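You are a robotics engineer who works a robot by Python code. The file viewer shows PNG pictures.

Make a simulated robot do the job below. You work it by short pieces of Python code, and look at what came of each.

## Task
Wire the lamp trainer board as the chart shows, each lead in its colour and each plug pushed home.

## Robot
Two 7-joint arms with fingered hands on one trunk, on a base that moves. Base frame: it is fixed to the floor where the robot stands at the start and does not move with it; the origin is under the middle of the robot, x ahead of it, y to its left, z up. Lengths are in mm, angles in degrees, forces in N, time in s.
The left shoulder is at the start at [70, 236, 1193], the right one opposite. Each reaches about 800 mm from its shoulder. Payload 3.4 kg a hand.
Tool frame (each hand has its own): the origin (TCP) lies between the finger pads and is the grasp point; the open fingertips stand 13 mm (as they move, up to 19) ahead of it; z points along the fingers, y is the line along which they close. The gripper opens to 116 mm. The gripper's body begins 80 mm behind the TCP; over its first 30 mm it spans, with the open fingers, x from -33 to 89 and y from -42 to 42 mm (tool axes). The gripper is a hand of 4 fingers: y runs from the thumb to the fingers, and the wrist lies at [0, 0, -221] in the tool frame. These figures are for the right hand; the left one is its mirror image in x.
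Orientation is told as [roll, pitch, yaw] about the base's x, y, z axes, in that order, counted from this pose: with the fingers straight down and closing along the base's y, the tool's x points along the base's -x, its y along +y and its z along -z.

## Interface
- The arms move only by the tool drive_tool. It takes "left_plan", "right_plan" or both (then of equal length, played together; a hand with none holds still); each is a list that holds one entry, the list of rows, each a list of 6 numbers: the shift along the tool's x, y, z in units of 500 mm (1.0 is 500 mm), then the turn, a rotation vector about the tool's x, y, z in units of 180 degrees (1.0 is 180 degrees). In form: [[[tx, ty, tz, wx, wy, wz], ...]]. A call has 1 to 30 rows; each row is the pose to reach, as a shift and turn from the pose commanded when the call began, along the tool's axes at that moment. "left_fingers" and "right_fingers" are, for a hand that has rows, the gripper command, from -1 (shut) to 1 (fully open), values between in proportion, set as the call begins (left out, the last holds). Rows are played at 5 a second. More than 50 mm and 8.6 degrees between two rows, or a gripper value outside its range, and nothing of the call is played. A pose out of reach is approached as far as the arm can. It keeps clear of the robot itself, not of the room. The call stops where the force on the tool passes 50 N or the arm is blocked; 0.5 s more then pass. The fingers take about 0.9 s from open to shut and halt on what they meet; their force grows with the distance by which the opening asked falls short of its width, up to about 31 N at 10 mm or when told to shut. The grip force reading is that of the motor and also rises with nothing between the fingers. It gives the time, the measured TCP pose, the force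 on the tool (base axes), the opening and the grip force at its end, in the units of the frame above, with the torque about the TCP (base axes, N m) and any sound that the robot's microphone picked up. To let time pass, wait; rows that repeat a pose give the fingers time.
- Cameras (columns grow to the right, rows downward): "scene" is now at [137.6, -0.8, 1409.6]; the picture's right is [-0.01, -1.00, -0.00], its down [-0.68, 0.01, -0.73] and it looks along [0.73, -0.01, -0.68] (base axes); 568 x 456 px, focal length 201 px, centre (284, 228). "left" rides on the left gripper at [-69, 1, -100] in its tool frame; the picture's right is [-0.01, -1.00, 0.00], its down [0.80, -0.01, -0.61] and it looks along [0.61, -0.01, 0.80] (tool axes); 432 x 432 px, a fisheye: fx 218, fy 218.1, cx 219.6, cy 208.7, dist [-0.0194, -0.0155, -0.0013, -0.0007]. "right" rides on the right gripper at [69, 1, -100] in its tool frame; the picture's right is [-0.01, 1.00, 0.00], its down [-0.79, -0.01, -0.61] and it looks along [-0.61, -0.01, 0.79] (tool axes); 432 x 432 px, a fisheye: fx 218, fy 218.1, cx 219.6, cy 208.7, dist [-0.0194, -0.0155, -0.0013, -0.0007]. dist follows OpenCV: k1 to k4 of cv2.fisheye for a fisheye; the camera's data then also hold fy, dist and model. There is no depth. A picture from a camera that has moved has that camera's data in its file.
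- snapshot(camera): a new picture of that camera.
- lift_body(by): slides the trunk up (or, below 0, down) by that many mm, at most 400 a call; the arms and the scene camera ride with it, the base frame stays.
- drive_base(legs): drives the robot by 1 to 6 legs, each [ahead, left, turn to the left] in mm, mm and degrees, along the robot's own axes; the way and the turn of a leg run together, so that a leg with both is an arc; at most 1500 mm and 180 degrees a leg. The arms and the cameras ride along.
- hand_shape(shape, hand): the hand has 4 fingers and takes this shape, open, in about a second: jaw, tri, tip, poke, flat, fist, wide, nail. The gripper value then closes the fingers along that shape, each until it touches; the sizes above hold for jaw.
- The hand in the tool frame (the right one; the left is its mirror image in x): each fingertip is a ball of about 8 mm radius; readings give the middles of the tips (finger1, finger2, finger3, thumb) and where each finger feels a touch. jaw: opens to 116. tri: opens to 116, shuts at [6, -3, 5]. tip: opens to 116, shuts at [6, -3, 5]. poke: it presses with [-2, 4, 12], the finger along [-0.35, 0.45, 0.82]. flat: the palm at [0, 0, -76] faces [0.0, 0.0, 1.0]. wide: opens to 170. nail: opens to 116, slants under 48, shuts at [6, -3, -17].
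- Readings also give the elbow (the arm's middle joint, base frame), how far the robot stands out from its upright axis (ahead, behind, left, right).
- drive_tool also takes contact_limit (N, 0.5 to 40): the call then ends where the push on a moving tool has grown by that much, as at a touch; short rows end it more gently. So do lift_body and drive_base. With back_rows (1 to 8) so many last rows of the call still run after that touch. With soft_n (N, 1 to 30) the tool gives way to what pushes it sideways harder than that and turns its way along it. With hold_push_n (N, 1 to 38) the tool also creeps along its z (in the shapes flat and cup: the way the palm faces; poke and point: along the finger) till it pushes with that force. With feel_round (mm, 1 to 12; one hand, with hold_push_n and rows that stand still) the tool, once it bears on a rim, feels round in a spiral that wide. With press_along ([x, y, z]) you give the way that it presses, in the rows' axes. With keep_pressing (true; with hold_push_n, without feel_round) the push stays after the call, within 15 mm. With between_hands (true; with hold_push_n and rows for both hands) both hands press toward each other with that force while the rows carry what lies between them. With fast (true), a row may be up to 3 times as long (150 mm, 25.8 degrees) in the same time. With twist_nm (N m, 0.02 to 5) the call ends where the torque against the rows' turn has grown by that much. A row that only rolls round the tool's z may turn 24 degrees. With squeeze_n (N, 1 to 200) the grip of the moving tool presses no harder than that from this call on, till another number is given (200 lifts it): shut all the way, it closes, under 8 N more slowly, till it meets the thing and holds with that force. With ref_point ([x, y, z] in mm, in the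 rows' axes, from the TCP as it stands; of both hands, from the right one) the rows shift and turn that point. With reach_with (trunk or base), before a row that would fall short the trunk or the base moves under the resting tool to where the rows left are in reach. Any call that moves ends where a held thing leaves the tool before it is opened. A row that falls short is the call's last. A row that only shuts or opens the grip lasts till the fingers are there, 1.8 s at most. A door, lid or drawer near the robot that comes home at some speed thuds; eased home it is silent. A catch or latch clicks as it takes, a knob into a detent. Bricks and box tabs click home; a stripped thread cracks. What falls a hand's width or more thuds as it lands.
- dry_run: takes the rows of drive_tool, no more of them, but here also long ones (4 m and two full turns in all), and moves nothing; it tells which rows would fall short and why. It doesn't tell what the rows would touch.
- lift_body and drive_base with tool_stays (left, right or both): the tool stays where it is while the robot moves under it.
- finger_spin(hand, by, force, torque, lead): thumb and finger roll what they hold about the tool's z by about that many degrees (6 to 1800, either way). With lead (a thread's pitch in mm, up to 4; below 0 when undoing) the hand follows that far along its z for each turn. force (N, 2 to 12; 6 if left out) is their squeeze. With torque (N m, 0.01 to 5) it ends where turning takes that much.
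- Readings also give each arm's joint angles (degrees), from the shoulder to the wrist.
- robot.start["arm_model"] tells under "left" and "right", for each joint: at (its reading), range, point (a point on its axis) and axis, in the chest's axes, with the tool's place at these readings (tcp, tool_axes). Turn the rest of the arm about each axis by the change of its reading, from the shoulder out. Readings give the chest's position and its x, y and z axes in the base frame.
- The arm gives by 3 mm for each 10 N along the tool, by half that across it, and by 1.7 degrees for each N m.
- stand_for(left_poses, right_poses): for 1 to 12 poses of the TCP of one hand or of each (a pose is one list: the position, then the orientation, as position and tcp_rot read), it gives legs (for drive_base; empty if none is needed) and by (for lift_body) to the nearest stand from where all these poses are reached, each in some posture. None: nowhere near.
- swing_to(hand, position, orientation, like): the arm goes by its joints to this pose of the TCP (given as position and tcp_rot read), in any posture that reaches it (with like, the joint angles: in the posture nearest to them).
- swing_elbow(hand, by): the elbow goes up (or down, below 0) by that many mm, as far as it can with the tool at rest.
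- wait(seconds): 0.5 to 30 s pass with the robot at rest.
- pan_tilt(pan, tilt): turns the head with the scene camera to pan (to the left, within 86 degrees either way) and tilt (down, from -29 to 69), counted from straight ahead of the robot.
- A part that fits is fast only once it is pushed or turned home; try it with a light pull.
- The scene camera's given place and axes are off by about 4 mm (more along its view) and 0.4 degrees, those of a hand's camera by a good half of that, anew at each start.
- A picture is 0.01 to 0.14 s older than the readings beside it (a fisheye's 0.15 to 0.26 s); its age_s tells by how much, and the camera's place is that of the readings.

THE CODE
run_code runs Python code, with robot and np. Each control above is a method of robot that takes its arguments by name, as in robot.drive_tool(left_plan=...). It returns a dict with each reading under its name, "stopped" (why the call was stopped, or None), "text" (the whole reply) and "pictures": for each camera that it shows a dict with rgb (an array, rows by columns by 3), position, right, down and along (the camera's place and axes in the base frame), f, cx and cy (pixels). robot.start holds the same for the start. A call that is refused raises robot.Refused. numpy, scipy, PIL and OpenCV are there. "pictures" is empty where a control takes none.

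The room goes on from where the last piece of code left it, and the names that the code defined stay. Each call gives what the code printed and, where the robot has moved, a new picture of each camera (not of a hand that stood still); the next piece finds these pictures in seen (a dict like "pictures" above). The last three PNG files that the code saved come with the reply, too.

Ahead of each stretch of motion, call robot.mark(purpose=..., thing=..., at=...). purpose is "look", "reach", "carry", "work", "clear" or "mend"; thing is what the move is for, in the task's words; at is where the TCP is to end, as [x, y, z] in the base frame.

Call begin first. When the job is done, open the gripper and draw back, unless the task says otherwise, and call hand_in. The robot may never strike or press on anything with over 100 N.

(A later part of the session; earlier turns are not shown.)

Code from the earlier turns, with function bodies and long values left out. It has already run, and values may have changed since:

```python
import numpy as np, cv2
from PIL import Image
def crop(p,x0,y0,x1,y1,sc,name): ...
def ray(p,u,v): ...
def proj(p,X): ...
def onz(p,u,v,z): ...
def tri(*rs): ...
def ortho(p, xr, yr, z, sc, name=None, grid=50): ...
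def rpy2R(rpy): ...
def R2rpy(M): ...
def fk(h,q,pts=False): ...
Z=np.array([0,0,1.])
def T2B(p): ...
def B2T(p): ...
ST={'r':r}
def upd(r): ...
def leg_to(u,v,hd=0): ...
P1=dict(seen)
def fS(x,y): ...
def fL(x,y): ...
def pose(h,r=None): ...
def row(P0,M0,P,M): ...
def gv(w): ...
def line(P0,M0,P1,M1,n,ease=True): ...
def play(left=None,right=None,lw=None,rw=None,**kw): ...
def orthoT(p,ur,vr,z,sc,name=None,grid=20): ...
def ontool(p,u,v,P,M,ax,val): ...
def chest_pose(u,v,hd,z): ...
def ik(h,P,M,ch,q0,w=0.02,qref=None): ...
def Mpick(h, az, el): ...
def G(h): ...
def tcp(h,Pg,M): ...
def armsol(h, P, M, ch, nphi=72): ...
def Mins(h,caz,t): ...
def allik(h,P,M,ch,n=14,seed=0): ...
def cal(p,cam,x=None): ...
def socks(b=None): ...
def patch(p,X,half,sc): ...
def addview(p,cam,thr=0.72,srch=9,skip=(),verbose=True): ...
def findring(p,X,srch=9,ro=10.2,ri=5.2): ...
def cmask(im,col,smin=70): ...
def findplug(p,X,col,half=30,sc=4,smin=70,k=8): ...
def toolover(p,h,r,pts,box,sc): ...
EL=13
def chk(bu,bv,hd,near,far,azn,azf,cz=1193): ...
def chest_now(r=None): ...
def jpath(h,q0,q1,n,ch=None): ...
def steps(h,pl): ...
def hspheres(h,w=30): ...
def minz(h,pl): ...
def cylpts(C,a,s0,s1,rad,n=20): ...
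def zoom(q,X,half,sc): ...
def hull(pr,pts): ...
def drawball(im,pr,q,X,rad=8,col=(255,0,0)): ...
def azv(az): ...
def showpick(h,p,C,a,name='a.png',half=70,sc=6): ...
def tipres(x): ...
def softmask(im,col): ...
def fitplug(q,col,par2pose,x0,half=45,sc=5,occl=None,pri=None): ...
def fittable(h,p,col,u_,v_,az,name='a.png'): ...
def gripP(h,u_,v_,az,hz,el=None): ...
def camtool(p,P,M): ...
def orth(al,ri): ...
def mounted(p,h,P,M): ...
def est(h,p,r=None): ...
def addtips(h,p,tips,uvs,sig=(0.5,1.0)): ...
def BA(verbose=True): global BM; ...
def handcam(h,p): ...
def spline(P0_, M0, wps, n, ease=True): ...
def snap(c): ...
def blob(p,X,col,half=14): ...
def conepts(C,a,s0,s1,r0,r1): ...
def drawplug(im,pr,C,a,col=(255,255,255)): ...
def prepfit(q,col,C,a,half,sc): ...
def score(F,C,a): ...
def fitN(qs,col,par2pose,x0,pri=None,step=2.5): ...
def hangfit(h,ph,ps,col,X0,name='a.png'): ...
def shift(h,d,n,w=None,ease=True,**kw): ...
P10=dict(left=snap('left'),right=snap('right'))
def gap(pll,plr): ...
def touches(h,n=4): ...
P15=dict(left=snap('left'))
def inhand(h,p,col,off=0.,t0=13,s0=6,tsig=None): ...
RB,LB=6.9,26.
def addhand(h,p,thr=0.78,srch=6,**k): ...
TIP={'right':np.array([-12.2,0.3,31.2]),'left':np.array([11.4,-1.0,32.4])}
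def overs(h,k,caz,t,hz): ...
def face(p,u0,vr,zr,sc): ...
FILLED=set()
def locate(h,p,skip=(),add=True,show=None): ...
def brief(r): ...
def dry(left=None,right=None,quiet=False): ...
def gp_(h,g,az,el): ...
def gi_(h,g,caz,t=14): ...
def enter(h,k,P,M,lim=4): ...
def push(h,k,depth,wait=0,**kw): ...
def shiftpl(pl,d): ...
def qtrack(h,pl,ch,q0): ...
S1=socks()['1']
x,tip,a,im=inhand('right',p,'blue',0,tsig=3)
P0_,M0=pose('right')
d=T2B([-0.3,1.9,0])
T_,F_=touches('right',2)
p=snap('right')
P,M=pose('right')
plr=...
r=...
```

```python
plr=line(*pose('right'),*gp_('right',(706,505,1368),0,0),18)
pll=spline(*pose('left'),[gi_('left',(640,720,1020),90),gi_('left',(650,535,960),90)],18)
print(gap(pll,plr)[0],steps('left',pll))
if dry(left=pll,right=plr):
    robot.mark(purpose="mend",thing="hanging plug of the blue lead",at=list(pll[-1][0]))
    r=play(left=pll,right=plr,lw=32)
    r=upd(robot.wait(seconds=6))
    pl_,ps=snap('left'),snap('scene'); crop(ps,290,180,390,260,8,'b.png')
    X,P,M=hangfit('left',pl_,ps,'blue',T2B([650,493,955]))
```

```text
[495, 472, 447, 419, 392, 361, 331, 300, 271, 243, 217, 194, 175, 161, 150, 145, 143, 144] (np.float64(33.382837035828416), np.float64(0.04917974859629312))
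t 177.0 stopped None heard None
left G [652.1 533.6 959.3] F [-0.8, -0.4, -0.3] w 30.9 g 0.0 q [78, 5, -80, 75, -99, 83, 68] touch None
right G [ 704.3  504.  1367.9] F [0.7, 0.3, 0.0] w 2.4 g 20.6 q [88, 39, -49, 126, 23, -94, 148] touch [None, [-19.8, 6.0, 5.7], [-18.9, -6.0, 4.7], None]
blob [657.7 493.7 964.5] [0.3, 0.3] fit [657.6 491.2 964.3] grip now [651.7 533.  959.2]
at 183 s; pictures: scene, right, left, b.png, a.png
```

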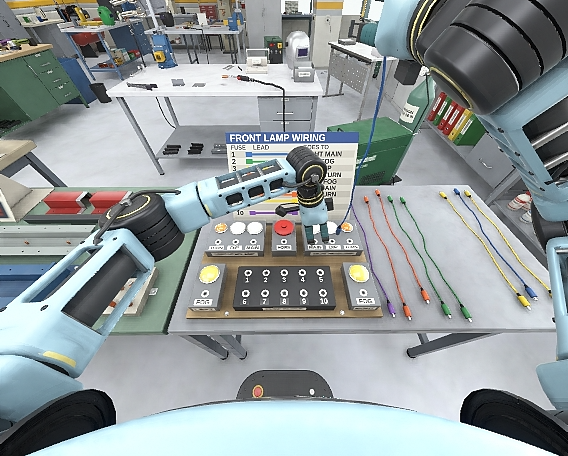

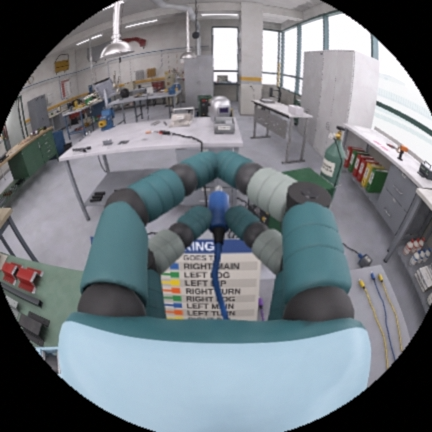

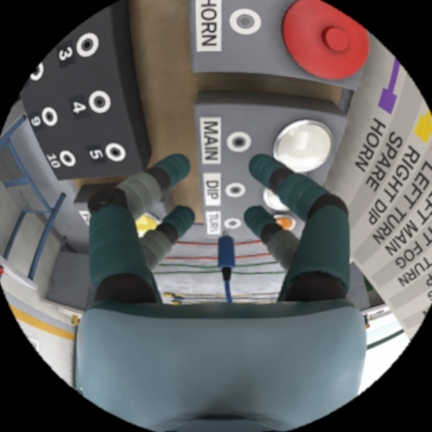

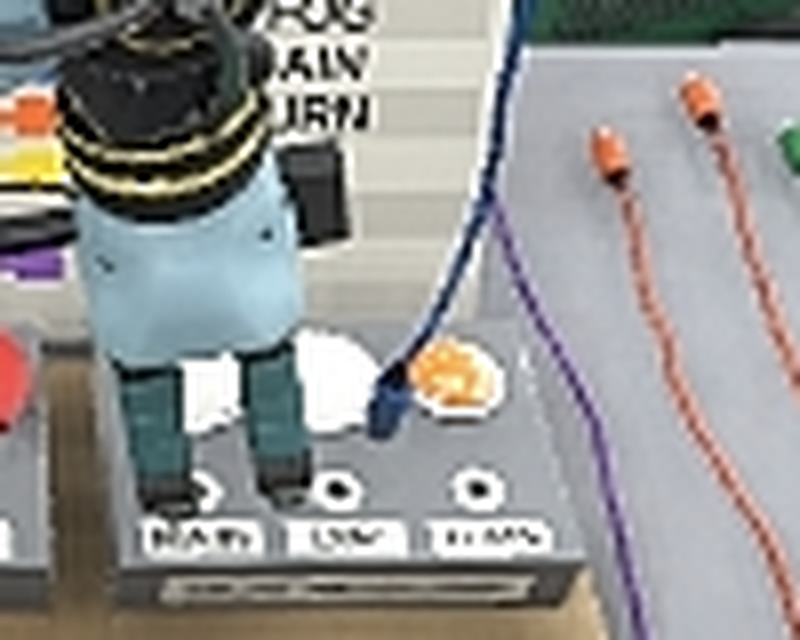

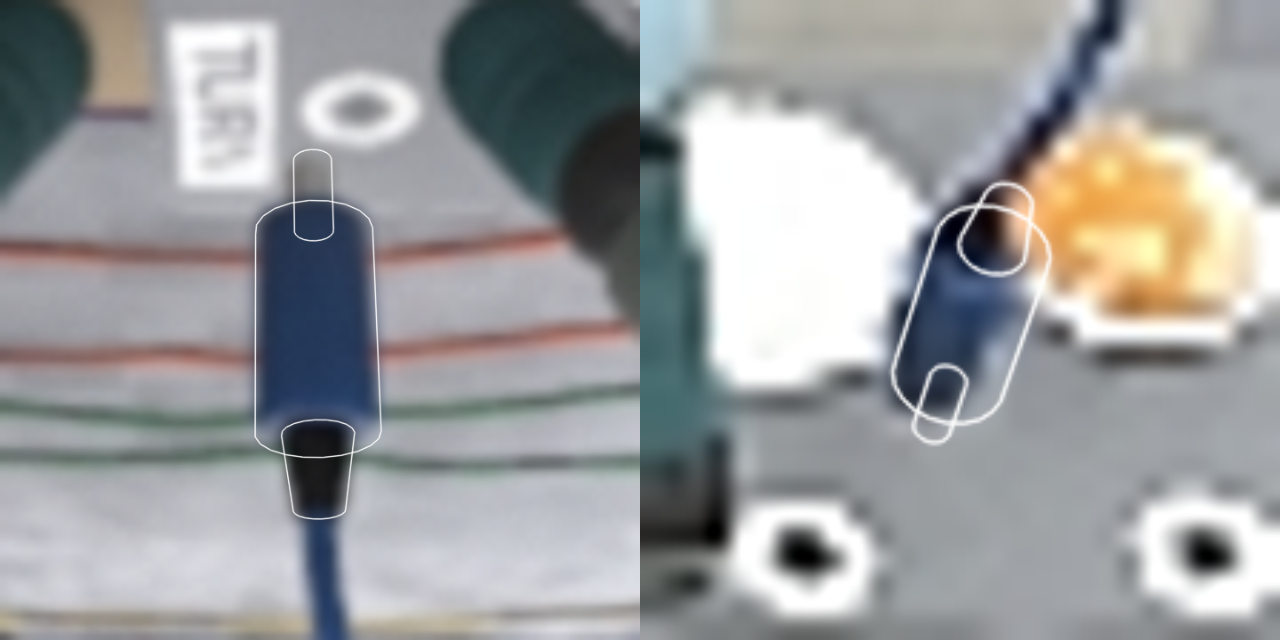

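```python
def softclose(h,n=10,reads=2):
    r=upd(robot.drive_tool(**{h+'_plan':[[[0,0,0,0,0,0]]],h+'_fingers':-1},squeeze_n=n)); T_=[r.get(h+'_touch')]
    for i in range(reads): T_.append(upd(robot.wait(seconds=0.5)).get(h+'_touch'))
    xs=[t[i][0] for t in T_ if t for i in(1,2) if t[i]]
    off=(19-np.mean(np.abs(xs)))*2.1 if xs else None
    print('grip',ST['r'][h+'_grasp_force'],'w',ST['r'][h+'_gripper_width'],'touch',T_[-1],'n',len(xs),'offset toward camera',None if off is None else round(off,1)); return off
P,M=locate('left',pl_); d=T2B([657.7,494.8,970.8])-(P+M@G('left')); print(B2T(d))
r=shift('left',d,6)
p=snap('left'); P2_,M2_=locate('left',p)
x,im=fitN([cal(mounted(pl_,'left',P,M),'left'),cal(mounted(p,'left',P2_,M2_),'left')],'blue',lambda x:(T2B(x),-Z),[657.7,494,965]); print('plug',x,'grip',B2T(P2_+M2_@G('left'))); Image.fromarray(im).save('a.png')
```

```text
rings ['3', '4', '9', '5', '10', 'RM', 'RD', 'RT', 'H'] corr [-0.3  0.9  0.3] [0.03, -0.03, -0.05] rms px 0.12
[  6.4 -39.1  11.2]
t 184.9 stopped None heard None
left G [659.1 495.6 971.1] F [0.0, -0.7, -0.5] w 30.9 g 0.1 q [80, -4, -79, 64, -98, 83, 66] touch None
right G [ 704.3  503.6 1367.9] F [0.4, 0.5, -0.9] w 2.4 g 20.2 q [88, 39, -49, 126, 23, -94, 148] touch [None, [-19.9, 7.0, 5.7], [-19.8, -5.7, 4.8], None]
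rings ['4', '9', '5', '10', 'RM', 'RD'] corr [-1.   1.4 -0.4] [0.01, -0.03, -0.12] rms px 0.1
plug [657.  488.4 961.9] grip [658.4 496.5 971. ]
at 185 s; pictures: scene, right, left, a.png
```

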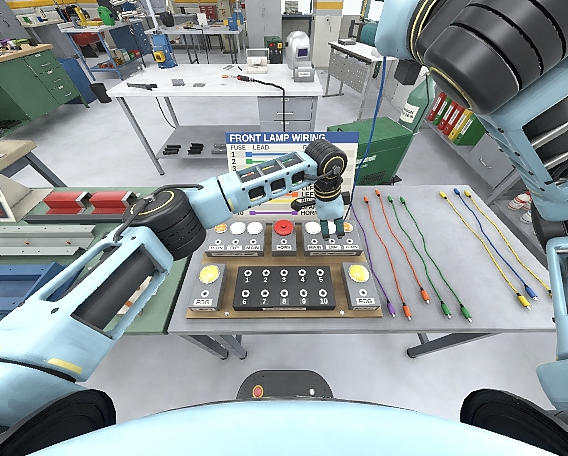

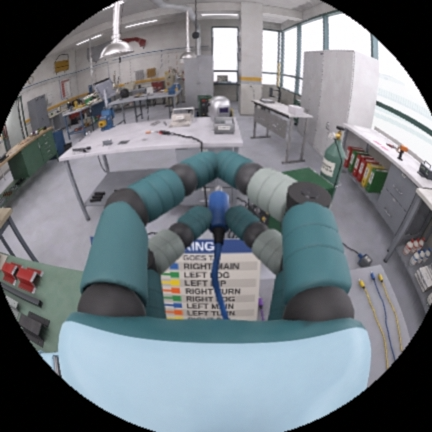

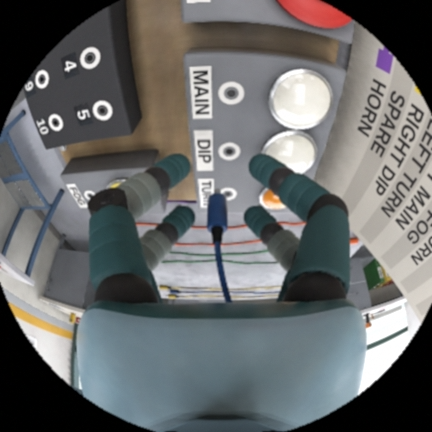

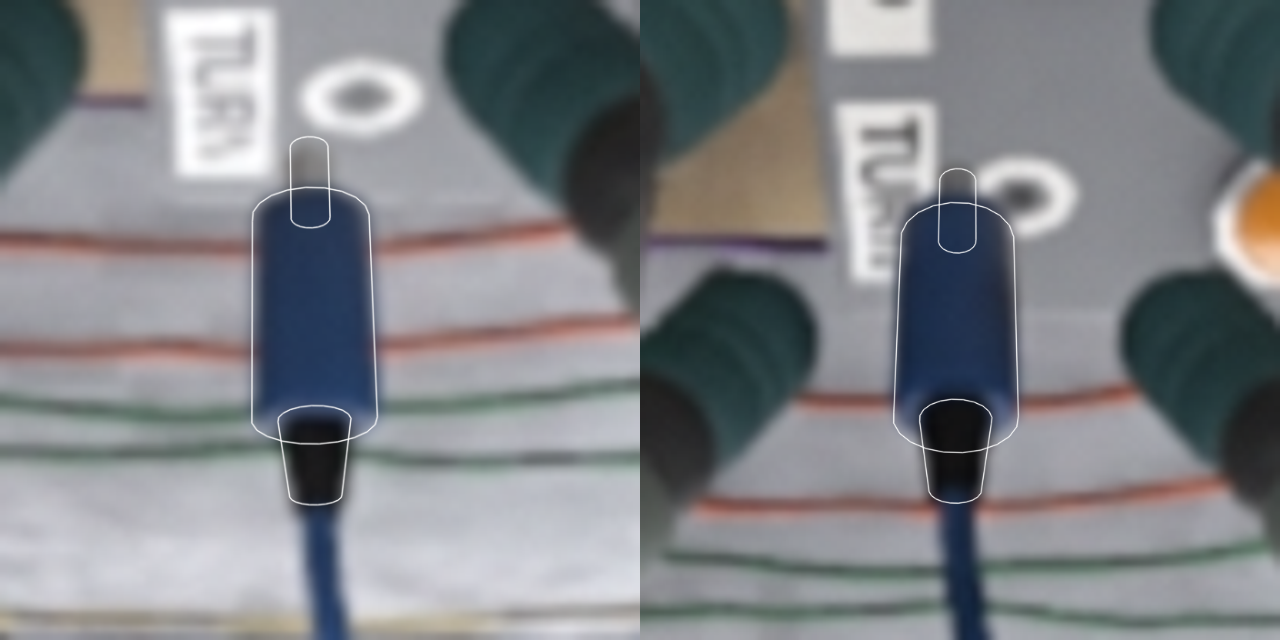

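```python
def relief(q,C,a=-Z):
    X=C-a*(LB/2+4.0); im,pr=zoom(q,X,16,8); f=im.astype(float); br=f.max(2)
    c=pr(X); yy,xx=np.indices(br.shape); d=np.linalg.norm(X-q['position']); rad=9*q['f']/d*8
    for it in range(3):
        reg=np.hypot(xx-c[0],yy-c[1])<rad; lo=np.percentile(br[reg],2); w=np.clip(1-(br-lo)/(0.6*lo+10),0,1)*reg
        c=np.array([(w*xx).sum(),(w*yy).sum()])/w.sum()
    return proj(q,X)+(c-pr(X))/8
qa=cal(mounted(pl_,'left',P,M),'left');qb=cal(mounted(p,'left',P2_,M2_),'left'); C=T2B([657.5,493,964.5])
ua,ub=relief(qa,C),relief(qb,C); print(ua,ub); X,e=tri(ray(qa,*ua),ray(qb,*ub)); print(B2T(X-Z*17),e)
for nm,pp in(('P10',P10['left']),('P15',P15['left'])):
    q=cal(mounted(pp,'left',np.zeros(3),np.eye(3)),'left'); a=np.array([-np.sin(.244),0,np.cos(.244)]); print(nm,relief(q,np.array([18,0,4])+a*5,a))
q=cal(mounted(p,'left',np.zeros(3),np.eye(3)),'left')
for off in(-3,-1,0,1,3):
    print(off,[(s_,proj(q,np.array([19,0,5])+np.array([-.97,0,-.24])*off+a*(s_-17))[1].round(1)) for s_ in(3,5,7)])
```

```text
[226.7 272.9] [217.2 233.7]
[657.  495.3 965.1] [0.0, 0.0]
P10 [219.1 233.2]
P15 [219.4 229.9]
-3 [(3, np.float64(239.2)), (5, np.float64(236.5)), (7, np.float64(233.9))]
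-1 [(3, np.float64(237.6)), (5, np.float64(234.9)), (7, np.float64(232.2))]
0 [(3, np.float64(236.8)), (5, np.float64(234.0)), (7, np.float64(231.3))]
1 [(3, np.float64(235.9)), (5, np.float64(233.2)), (7, np.float64(230.5))]
3 [(3, np.float64(234.2)), (5, np.float64(231.4)), (7, np.float64(228.7))]
at 185 s; pictures: none, as the robot has not moved
```

```python
P0_,M0=pose('left')
r=play(left=[(P0_+T2B([-0.8,-0.8,0]),M0)]*3,lw=0,squeeze_n=10)
off=softclose('left')
p=snap('left'); x,tip,a,im=inhand('left',p,'blue',off,tsig=3); print(x,tip); Image.fromarray(im).save('a.png')
p=snap('right'); x,tipr,a,im2=inhand('right',p,'blue',0,tsig=3); print(x,tipr); Image.fromarray(np.hstack([im,im2])).save('a.png')
```

```text
t 186.1 stopped None heard None
left G [659.1 494.1 969.7] F [0.3, -1.0, 0.0] w 0.0 g 3.1 q [80, -4, -80, 64, -98, 83, 66] touch [None, [19.5, 7.1, 5.0], [17.6, -5.8, 5.2], None]
right G [ 704.3  503.6 1367.9] F [1.0, 0.4, -0.4] w 2.4 g 19.9 q [88, 39, -49, 126, 23, -94, 148] touch [None, [-20.3, 7.1, 5.6], [-18.4, -6.0, 5.1], None]
grip 10.1 w 0.9 touch [None, [19.1, 9.1, 4.6], [17.9, -5.2, 5.6], None] n 6 offset toward camera 1.5
[ 1.8  4.5 10.2  0.1] [12.7  1.8 30.8]
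[ 0.4  6.3 13.5 -0.7] [-12.2   0.   32.5]
at 188 s; pictures: scene, left, a.png
```

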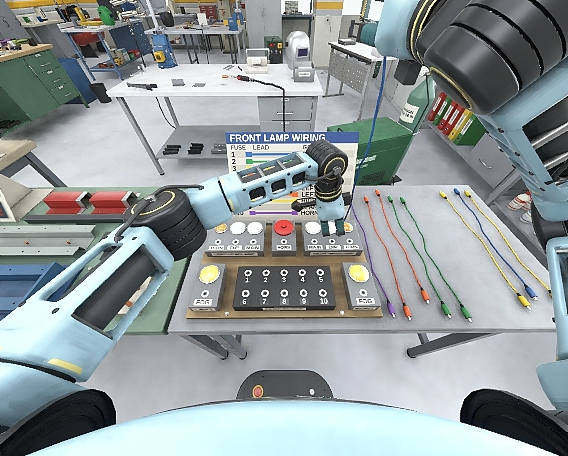

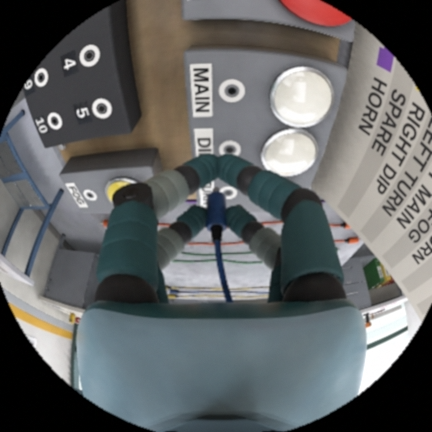

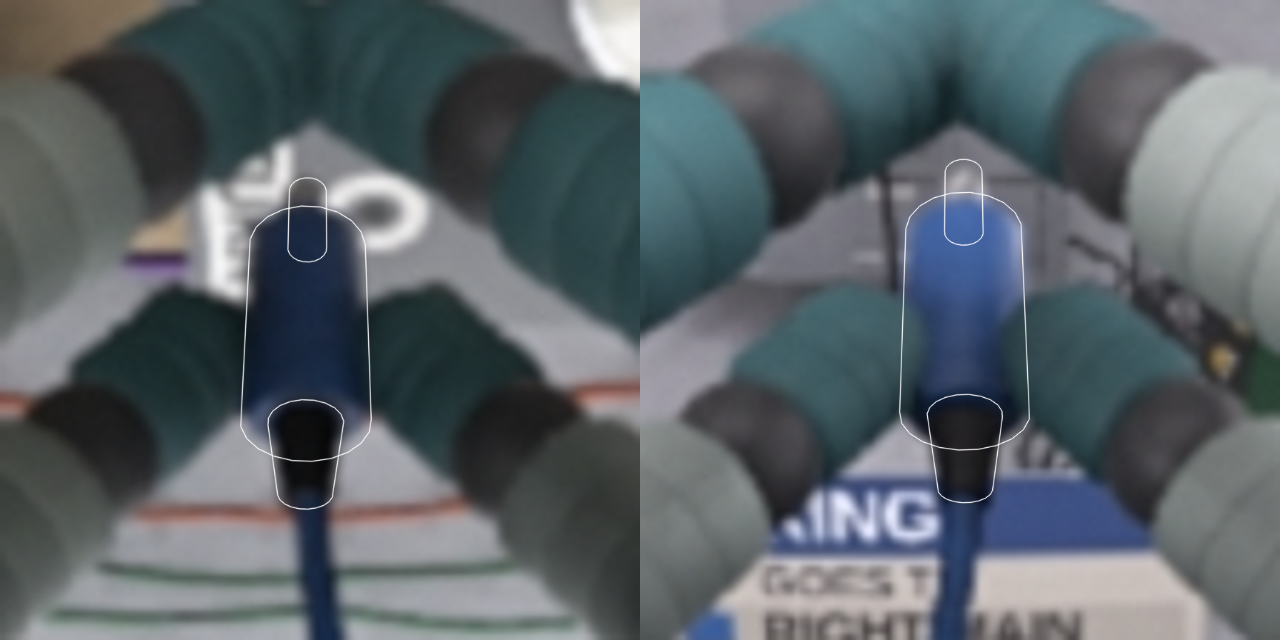

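```python
TIP['right']=np.array([-12.5,0,32.5]); TIP['left']=np.array([11.8,1.8,31.0])
Pr,Mr=overs('right','RM',45,13,22)
plr=spline(*pose('right'),[gp_('right',(690,500,1220),10,45),gp_('right',(670,540,1040),35,92),(Pr+Z*30,Mr),(Pr,Mr)],24)
pll=spline(*pose('left'),[gi_('left',(590,610,1010),105),gi_('left',(480,690,1010),130)],13); pll+=[pll[-1]]*11
print(gap(pll,plr),steps('right',plr),steps('left',pll))
if dry(left=pll,right=plr):
    robot.mark(purpose="mend",thing="blue plug to right main",at=list(Pr))
    r=play(left=pll,right=plr)
    p=snap('right'); x,tip,a,im=inhand('right',p,'blue',-0.7,tsig=3); print(x,tip)
    P,M=locate('right',p,show='a.png'); print('tip - socket',B2T(P+M@TIP['right']-socks()['RM']))
```

```text
([111, 101, 95, 94, 101, 113, 129, 148, 167, 187, 206, 223, 237, 232, 226, 218, 211, 202, 195, 189, 182, 178, 176, 177], [382, 362, 344, 327, 314, 305, 300, 298, 298, 301, 304, 307, 309, 296, 283, 271, 261, 252, 244, 238, 234, 233, 235, 239]) (np.float64(21.54076612632597), np.float64(5.662400791055476)) (np.float64(23.338153932720218), np.float64(4.333767673700304))
t 194.1 stopped None heard None
left G [ 479.3  691.2 1011.4] F [0.2, -0.2, 0.0] w 0.8 g 10.1 q [76, 42, -73, 144, -101, 94, 140] touch [None, [19.2, 9.4, 5.2], [17.9, -5.6, 5.2], None]
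right G [668.7 555.7 949.5] F [0.2, -1.0, 0.5] w 1.8 g 19.6 q [81, 13, -83, 66, 82, -104, 98] touch [None, [-20.2, 6.9, 5.0], [-20.8, -5.9, 5.3], None]
[ 0.6  5.  13.7  0.3] [-13.    0.7  31.4]
rings ['1', '6', '2', '7', '3', '8', '5', 'H', 'RF'] corr [ 0.3 -0.3 -0.3] [-0.07, -0.1, 0.01] rms px 0.1
tip - socket [ 2.1  2.4 20.7]
at 194 s; pictures: scene, right, left, a.png
```

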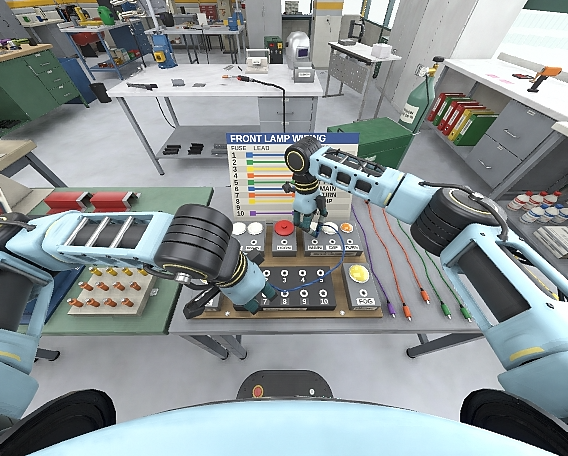

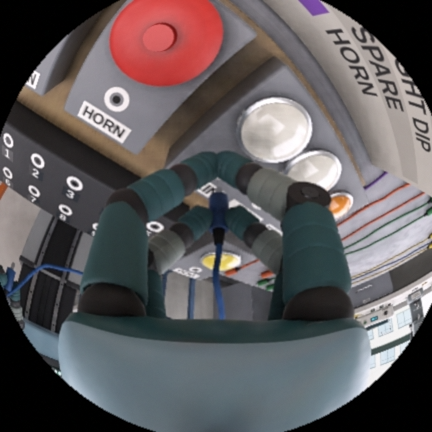

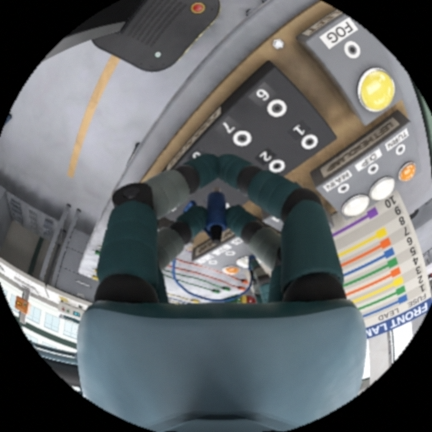

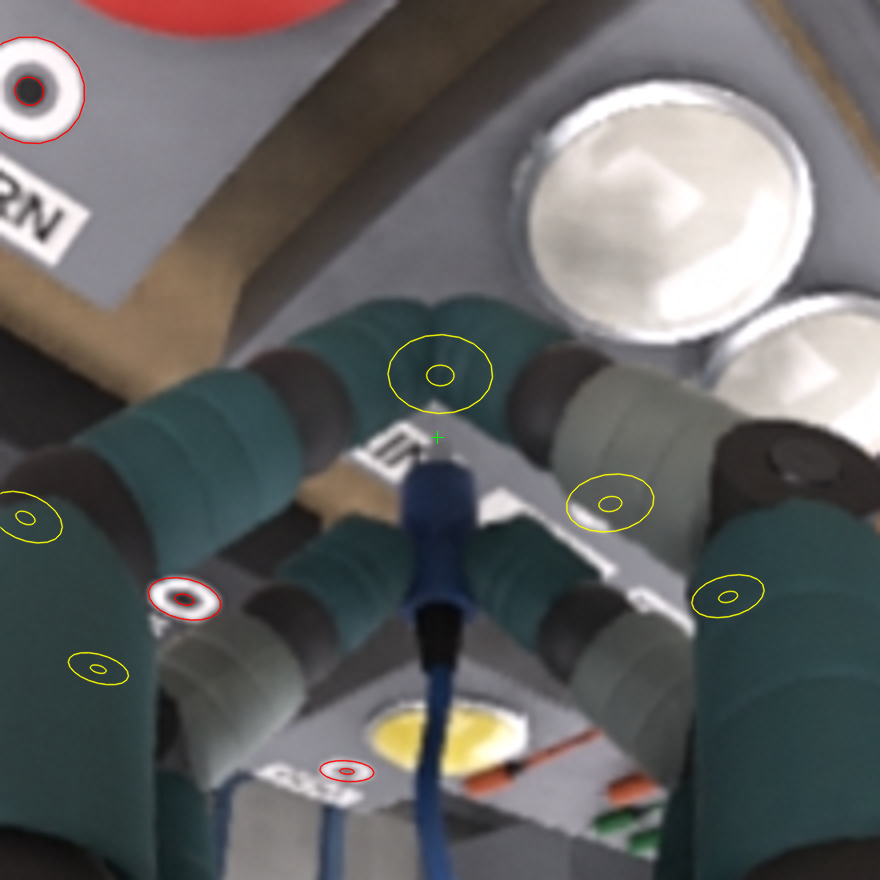

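```python
x,tip,a,im=inhand('right',p,'blue',-2.8,tsig=2); print(x,tip); Image.fromarray(im).save('b.png')
TIP['right']=tip; print('tip - socket',B2T(P+M@TIP['right']-socks()['RM']))
def enter(h,k,P,M,lim=4,**kw):
    P0_,M0=pose(h); e=P+M@TIP[h]-socks()[k]; lat=-e*[1,1,0]; hz=e[2]
    n1=max(1,int(np.ceil((hz-3)/5))); dz=list((hz-3)*np.arange(1,n1+1)/n1)+list(hz-3+np.arange(2,11.1,2.25))
    robot.mark(purpose="work",thing="plug into socket "+k,at=list(P0_+lat-Z*(hz+10)))
    r=play(**{h:[(P0_+lat*min(1,(i+1)/max(1,n1-1))-Z*d,M0) for i,d in enumerate(dz)]},contact_limit=lim,**kw)
    p=snap(h); P,M=locate(h,p,add=False); e=B2T(P+M@TIP[h]-socks()[k]); print('tip - socket',e); return p,e
p,e=enter('right','RM',P,M,right_fingers=-1,squeeze_n=10); crop(p,150,110,290,260,6,'a.png')
```

```text
[ 0.5  6.6 14.   0.3] [-14.5   0.6  33.4]
tip - socket [ 1.   0.4 20.3]
t 196.5 stopped stopped in row 9 (right hand): the force on the tool changed by as much as was asked; the commanded pose now lies on the row's line, as far along as the tool got heard None
left G [ 479.4  691.3 1011.4] F [0.5, 0.7, -0.7] w 0.8 g 10.1 q [76, 42, -73, 144, -101, 94, 140] touch [None, [18.1, 8.0, 5.4], [18.2, -4.6, 4.8], None]
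right G [668.8 555.5 926.5] F [0.3, 0.0, -0.3] w 1.0 g 10.6 q [80, 13, -86, 66, 82, -101, 98] touch [None, [-19.2, 6.8, 4.6], [-20.2, -6.2, 4.4], None]
rings ['2', '7', '3', '8', 'H', 'RF'] corr [ 0.  -1.1 -0.4] [-0.06, -0.05, 0.03] rms px 0.09
tip - socket [ 0.4 -1.2 -2.3]
at 196 s; pictures: scene, right, b.png, a.png
```

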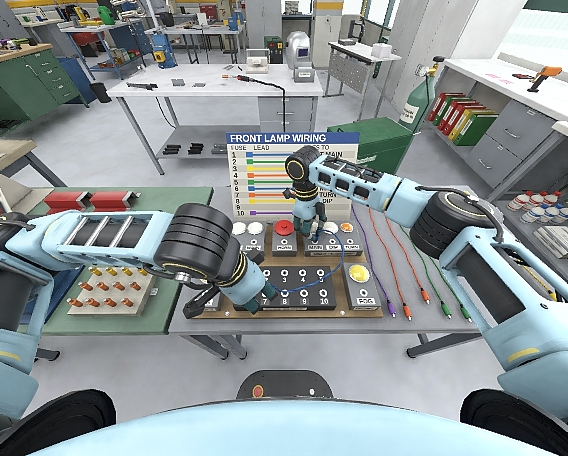

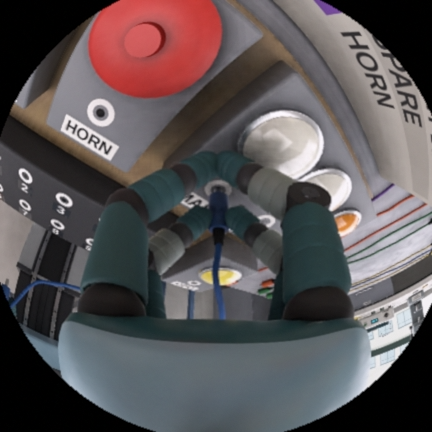

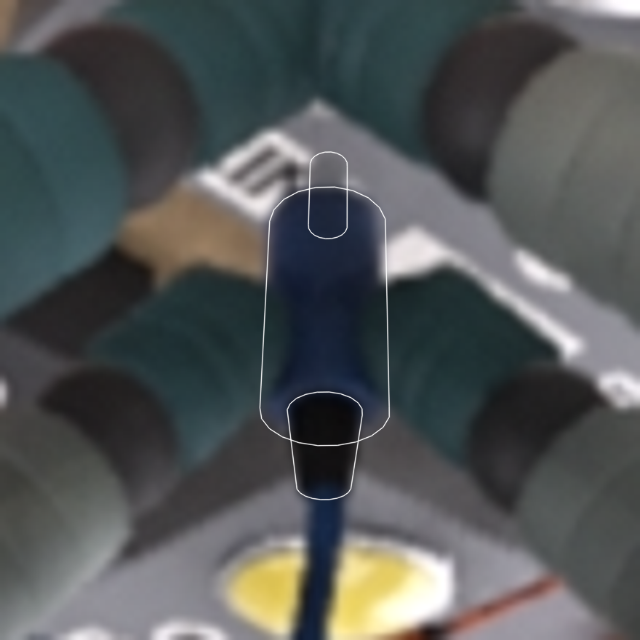

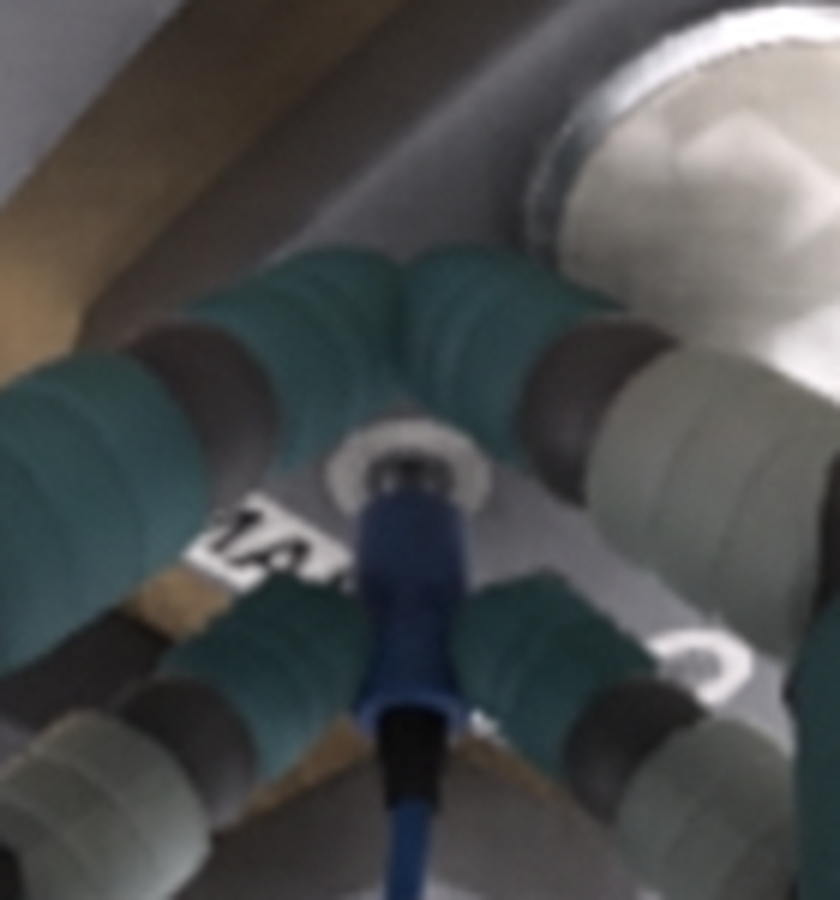

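```python
p,e=push('right','RM',3.2,wait=1,right_fingers=-1,squeeze_n=24); crop(p,150,110,290,260,6,'a.png')
```

```text
t 198.6 stopped None heard None
left G [ 478.   690.3 1011.4] F [-0.1, 0.4, 0.6] w 0.8 g 10.2 q [76, 42, -73, 144, -101, 94, 140] touch [None, [19.0, 8.7, 4.7], [17.9, -6.1, 4.1], None]
right G [667.2 554.  917.8] F [1.1, -1.5, 10.8] w 1.4 g 23.2 q [79, 13, -86, 66, 81, -100, 98] touch None
down 8.6
rings ['2', '7', '3', '8', 'RM', 'H'] corr [-0.5 -0.4  0.4] [-0.01, -0.01, 0.0] rms px 0.06
tip - socket [ -0.5  -1.6 -11.5]
at 199 s; pictures: scene, right, a.png
```

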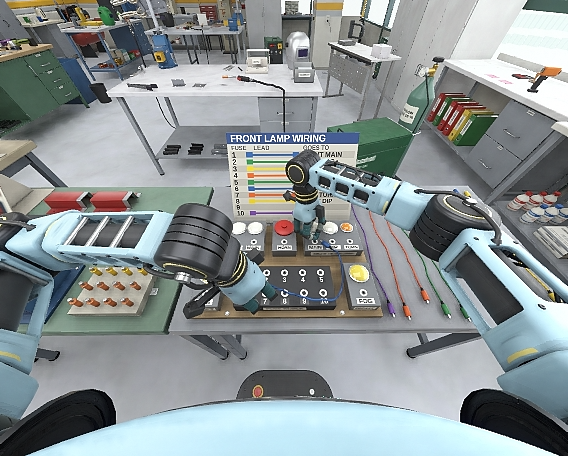

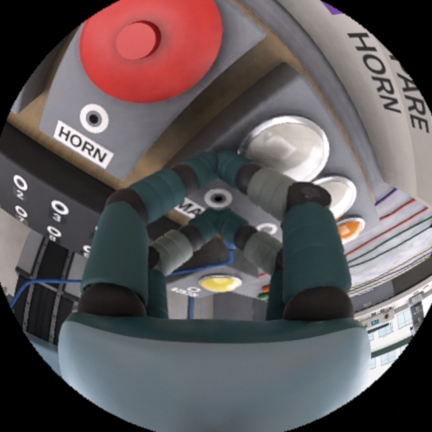

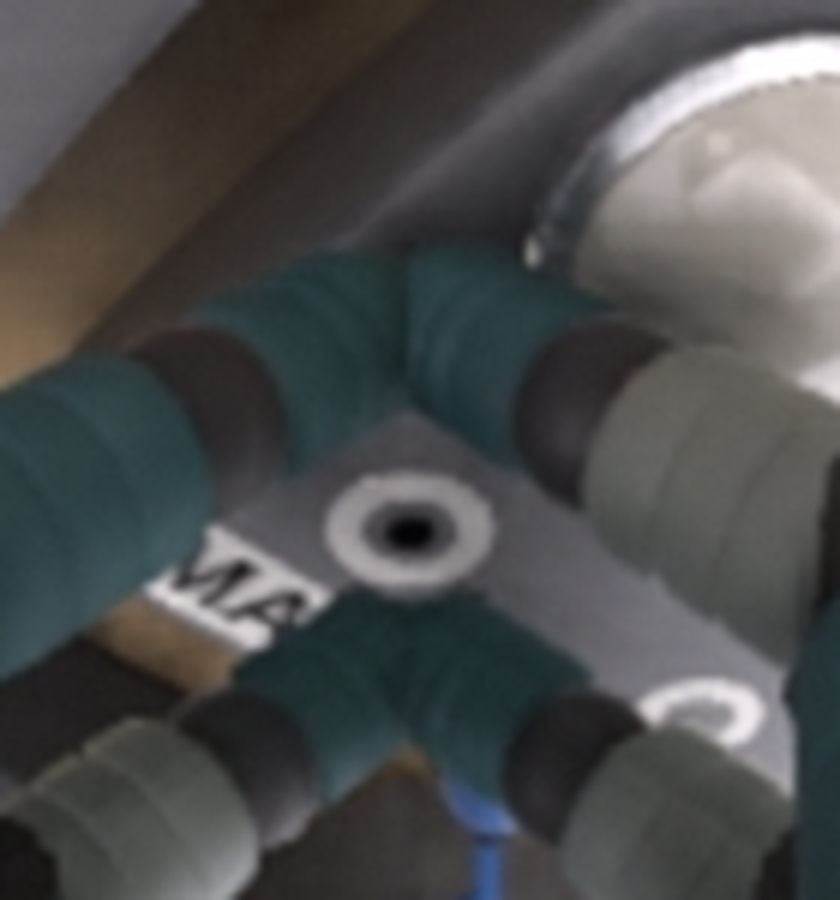

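```python
P,M=pose('right')
plr=spline(P,M,[(P+Z*45,M),gp_('right',(690,500,1030),25,75),gp_('right',(720,400,1040),5,35)],14); print(steps('right',plr))
if dry(right=plr):
    robot.mark(purpose="mend",thing="loose plug of the blue lead",at=list(plr[-1][0]))
    r=play(right=plr,rw=30)
    P22=dict(scene=snap('scene'),right=snap('right'),left=snap('left')); crop(P22['scene'],230,210,400,330,7,'a.png')
```

```text
(np.float64(24.45551274803529), np.float64(7.125316639415242))
t 201.9 stopped None heard None
left G [ 478.3  689.8 1011.2] F [-0.2, 0.6, -0.8] w 0.8 g 9.9 q [76, 42, -74, 144, -102, 93, 140] touch [None, [19.7, 8.6, 5.8], [18.2, -5.2, 5.1], None]
right G [ 719.6  399.4 1035.6] F [0.2, -0.7, -0.7] w 29.5 g 0.0 q [66, 73, -69, 128, 37, -59, 151] touch None
at 202 s; pictures: scene, right, a.png
```

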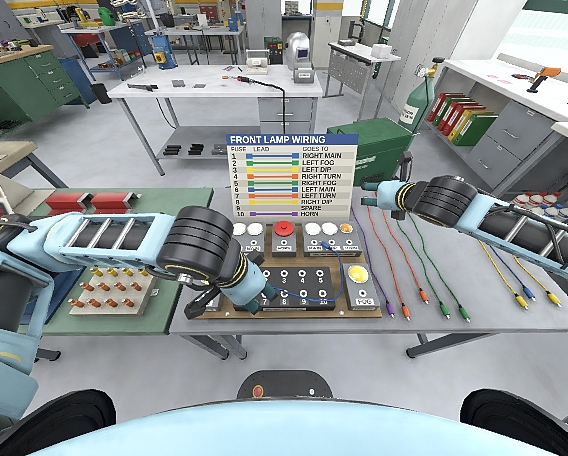

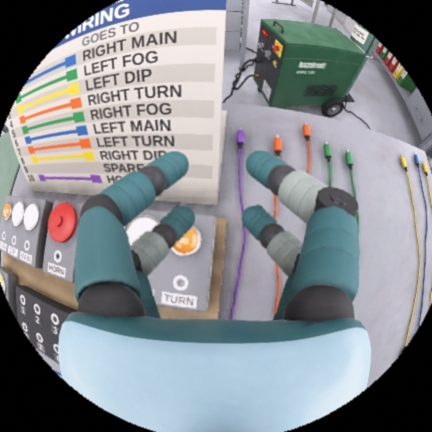

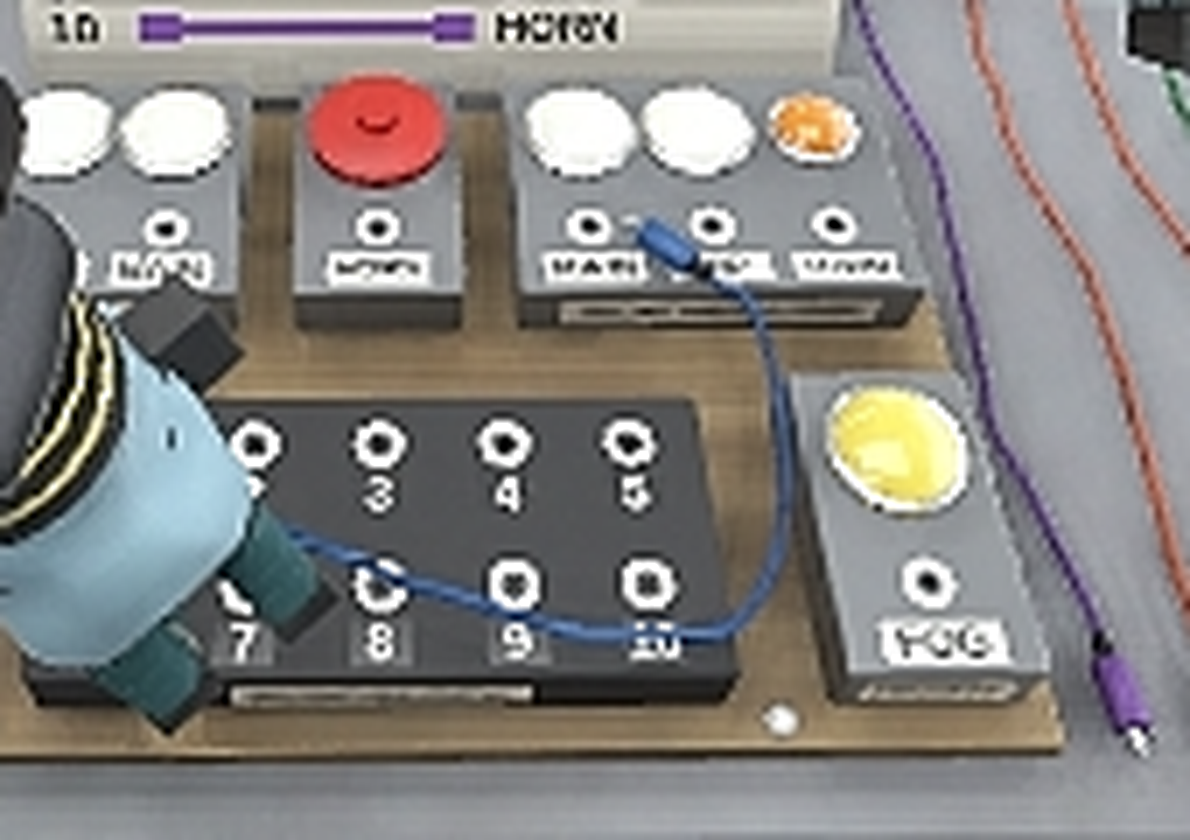

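```python
x,im=fitN([cal(P22['scene'],'scene')],'blue',lambda x:(T2B([x[0],x[1],907]),azv(x[2])),[652,518,45]); print(x); Image.fromarray(im).save('b.png')
ZS=900.0
def pickP(h,u_,v_,az,z0,hz,el=None,back=5.0):
    M=Mpick(h,az,EL if el is None else el); return tcp(h,T2B([u_,v_,z0+7.3+hz])-azv(az)*back,M),M
Pp,Mp=pickP('right',*x,ZS,35)
plr=spline(*pose('right'),[gp_('right',(665,470,985),30,22),(Pp,Mp)],10); print(steps('right',plr))
ok=dry(right=plr+[(Pp-Z*18,Mp),(Pp-Z*36,Mp)])
if ok:
    robot.mark(purpose="mend",thing="loose plug of the blue lead",at=list(Pp-Z*35))
    r=play(right=plr)
    p=snap('right'); P,M=locate('right',p); q=cal(mounted(p,'right',P,M),'right')
    x,im=fitN([q],'blue',lambda x:(T2B([x[0],x[1],906.9]),azv(x[2])),x); print(x); Image.fromarray(im).save('a.png')
```

```text
[651.7 522.   43.6]
(np.float64(18.76759499412203), np.float64(4.969577639397489))
t 204.8 stopped None heard None
left G [ 478.1  689.8 1011.2] F [0.1, -0.3, -0.1] w 0.8 g 10.2 q [76, 42, -74, 144, -102, 93, 140] touch [None, [19.5, 9.5, 4.9], [18.6, -4.8, 4.8], None]
right G [649.4 518.4 941. ] F [0.0, 0.2, -0.6] w 29.5 g 0.0 q [10, 68, -44, 124, -30, -6, 173] touch None
rings ['1', '6', '2', '7', '3', '8', '9', 'LM', 'RM', 'LD', 'RD', 'LF'] corr [-0.1 -1.4 -0. ] [0.04, 0.04, -0.07] rms px 0.14
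[651.5 522.2  45.3]
at 205 s; pictures: scene, right, b.png, a.png
```

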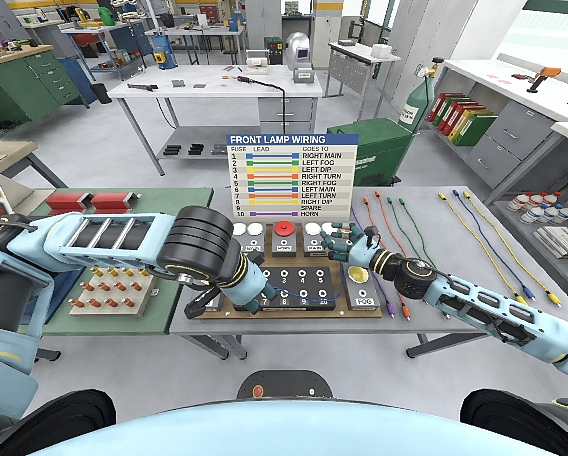

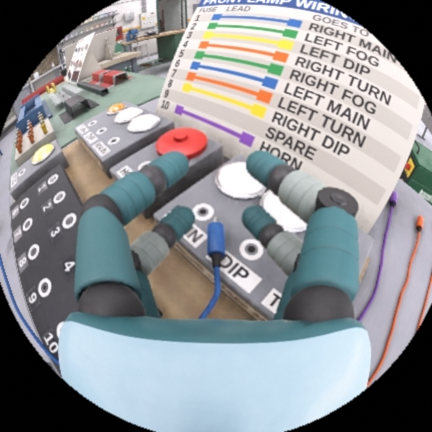

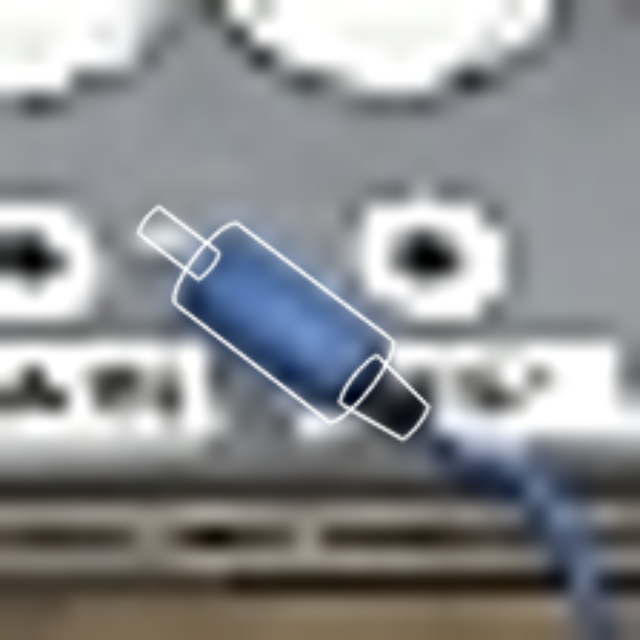

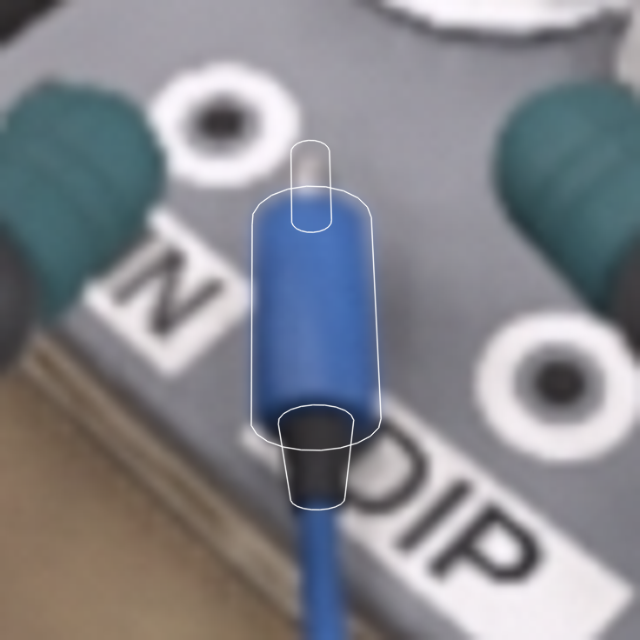

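```python
RB,LB=6.6,25.
x,im=fitN([q],'blue',lambda x:(T2B([x[0],x[1],906.6]),azv(x[2])),x); print(x)
def touchdown(h,x,z0,P,M,back=4.0,el=None,az=None):
    Pp,Mp=pickP(h,x[0],x[1],x[2] if az is None else az,z0,0,el,back); P0_,M0=pose(h)
    dM=Mp@M.T; Pt=P0_+(Pp-P); Mt=dM@M0     # same move, from the pose as read
    hz=P[2]-Pp[2]
    r=play(**{h:line(P0_,M0,Pt+Z*6,Mt,max(3,int(hz/12)+1))})
    P1_,M1_=pose(h)
    r=play(**{h:[(P1_-Z*a,M1_) for a in(2.5,4.5,6,7.5,9,10.5)]},contact_limit=2.5)
    return r
r=touchdown('right',x,ZS,P,M)
off=softclose('right',12,1)
p=snap('right'); xx,tip,a,im=inhand('right',p,'blue',-0.5,tsig=3); print(xx,tip,ST['r']['right_fingertips']); Image.fromarray(im).save('a.png')
```

```text
[651.5 522.2  45.2]
t 205.9 stopped None heard None
left G [ 478.1  689.8 1011.2] F [0.3, 0.3, -0.1] w 0.8 g 9.7 q [76, 42, -74, 144, -102, 93, 140] touch [None, [19.2, 8.5, 5.4], [17.4, -5.1, 5.7], None]
right G [649.1 520.1 915.9] F [0.6, -0.9, -0.3] w 29.5 g 0.1 q [5, 63, -40, 119, -32, 0, 171] touch None
t 207.8 stopped stopped in row 6 (right hand): the force on the tool changed by as much as was asked; the commanded pose now lies on the row's line, as far along as the tool got heard None
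left G [ 478.3  689.9 1011.1] F [0.5, -0.4, -0.5] w 0.8 g 10.3 q [76, 42, -74, 144, -102, 93, 139] touch [None, [19.0, 9.5, 5.0], [18.6, -4.7, 4.3], None]
right G [650.2 520.9 907.3] F [0.5, -0.9, 1.0] w 29.9 g 0.0 q [4, 61, -40, 118, -32, 1, 170] touch [None, [-25.7, 22.9, 5.9], [-25.7, -23.2, 7.6], None]
grip 12.1 w 3.0 touch [None, [-18.4, 7.4, 4.1], [-19.3, -7.7, 5.2], None] n 4 offset toward camera -0.2
[ 0.1  3.7 15.  -1.4] [-12.7  -0.5  29.5] [[19.5, 5.1, 2.7], [-19.1, 11.8, 4.8], [-18.4, -12.1, 5.3], [19.3, -4.7, 3.2]]
at 210 s; pictures: scene, right, a.png
```

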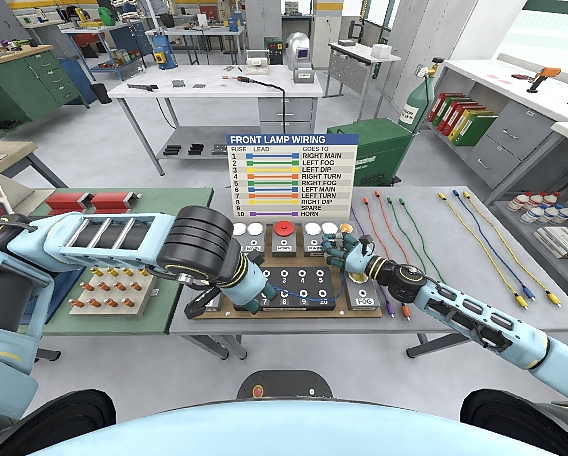

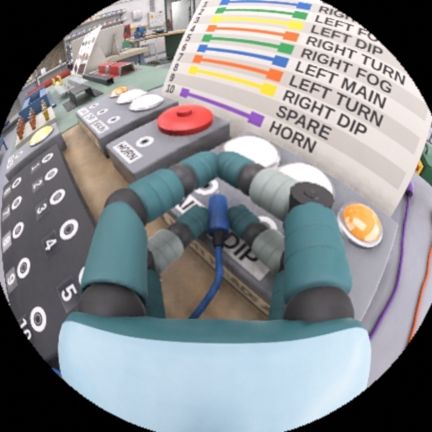

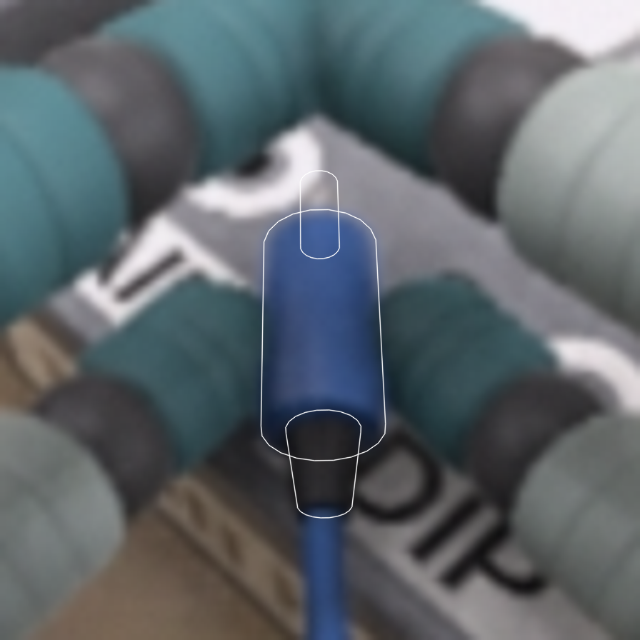

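```python
P0_,M0=pose('right'); d=-azv(45)*2.0
r=play(right=[(P0_,M0),(P0_,M0),(P0_+d,M0),(P0_+d,M0)],rw=19)
off=softclose('right',12,1)
p=snap('right'); xx,tip,a,im=inhand('right',p,'blue',-0.5,tsig=3); print(xx,tip,ST['r']['right_fingertips']); Image.fromarray(im).save('a.png')
q=handcam('left',pl_)[0]
orthoT(cal(P1['left'],'left'),(640,760),(600,880),903,4,'b.png',10)
```

```text
t 212.2 stopped None heard None
left G [ 478.   690.  1011.3] F [-0.6, -0.8, 0.0] w 0.8 g 9.7 q [76, 42, -74, 144, -102, 93, 139] touch [None, [18.7, 9.1, 4.9], [18.2, -5.2, 5.1], None]
right G [648.1 520.8 907.2] F [0.1, -0.5, 2.5] w 19.3 g 0.1 q [3, 61, -39, 118, -32, 1, 169] touch [None, [-25.0, 19.1, 6.1], [-25.1, -19.2, 5.9], None]
grip 11.9 w 3.7 touch [None, [-18.9, 7.0, 4.1], [-18.8, -8.5, 4.9], None] n 4 offset toward camera 0.4
[-0.3  4.1 14.3 -0.7] [-12.9  -0.6  29.9] [[19.1, 5.3, 4.3], [-18.9, 11.8, 5.1], [-18.4, -13.7, 3.4], [19.0, -5.3, 2.8]]
at 214 s; pictures: scene, a.png, b.png
```

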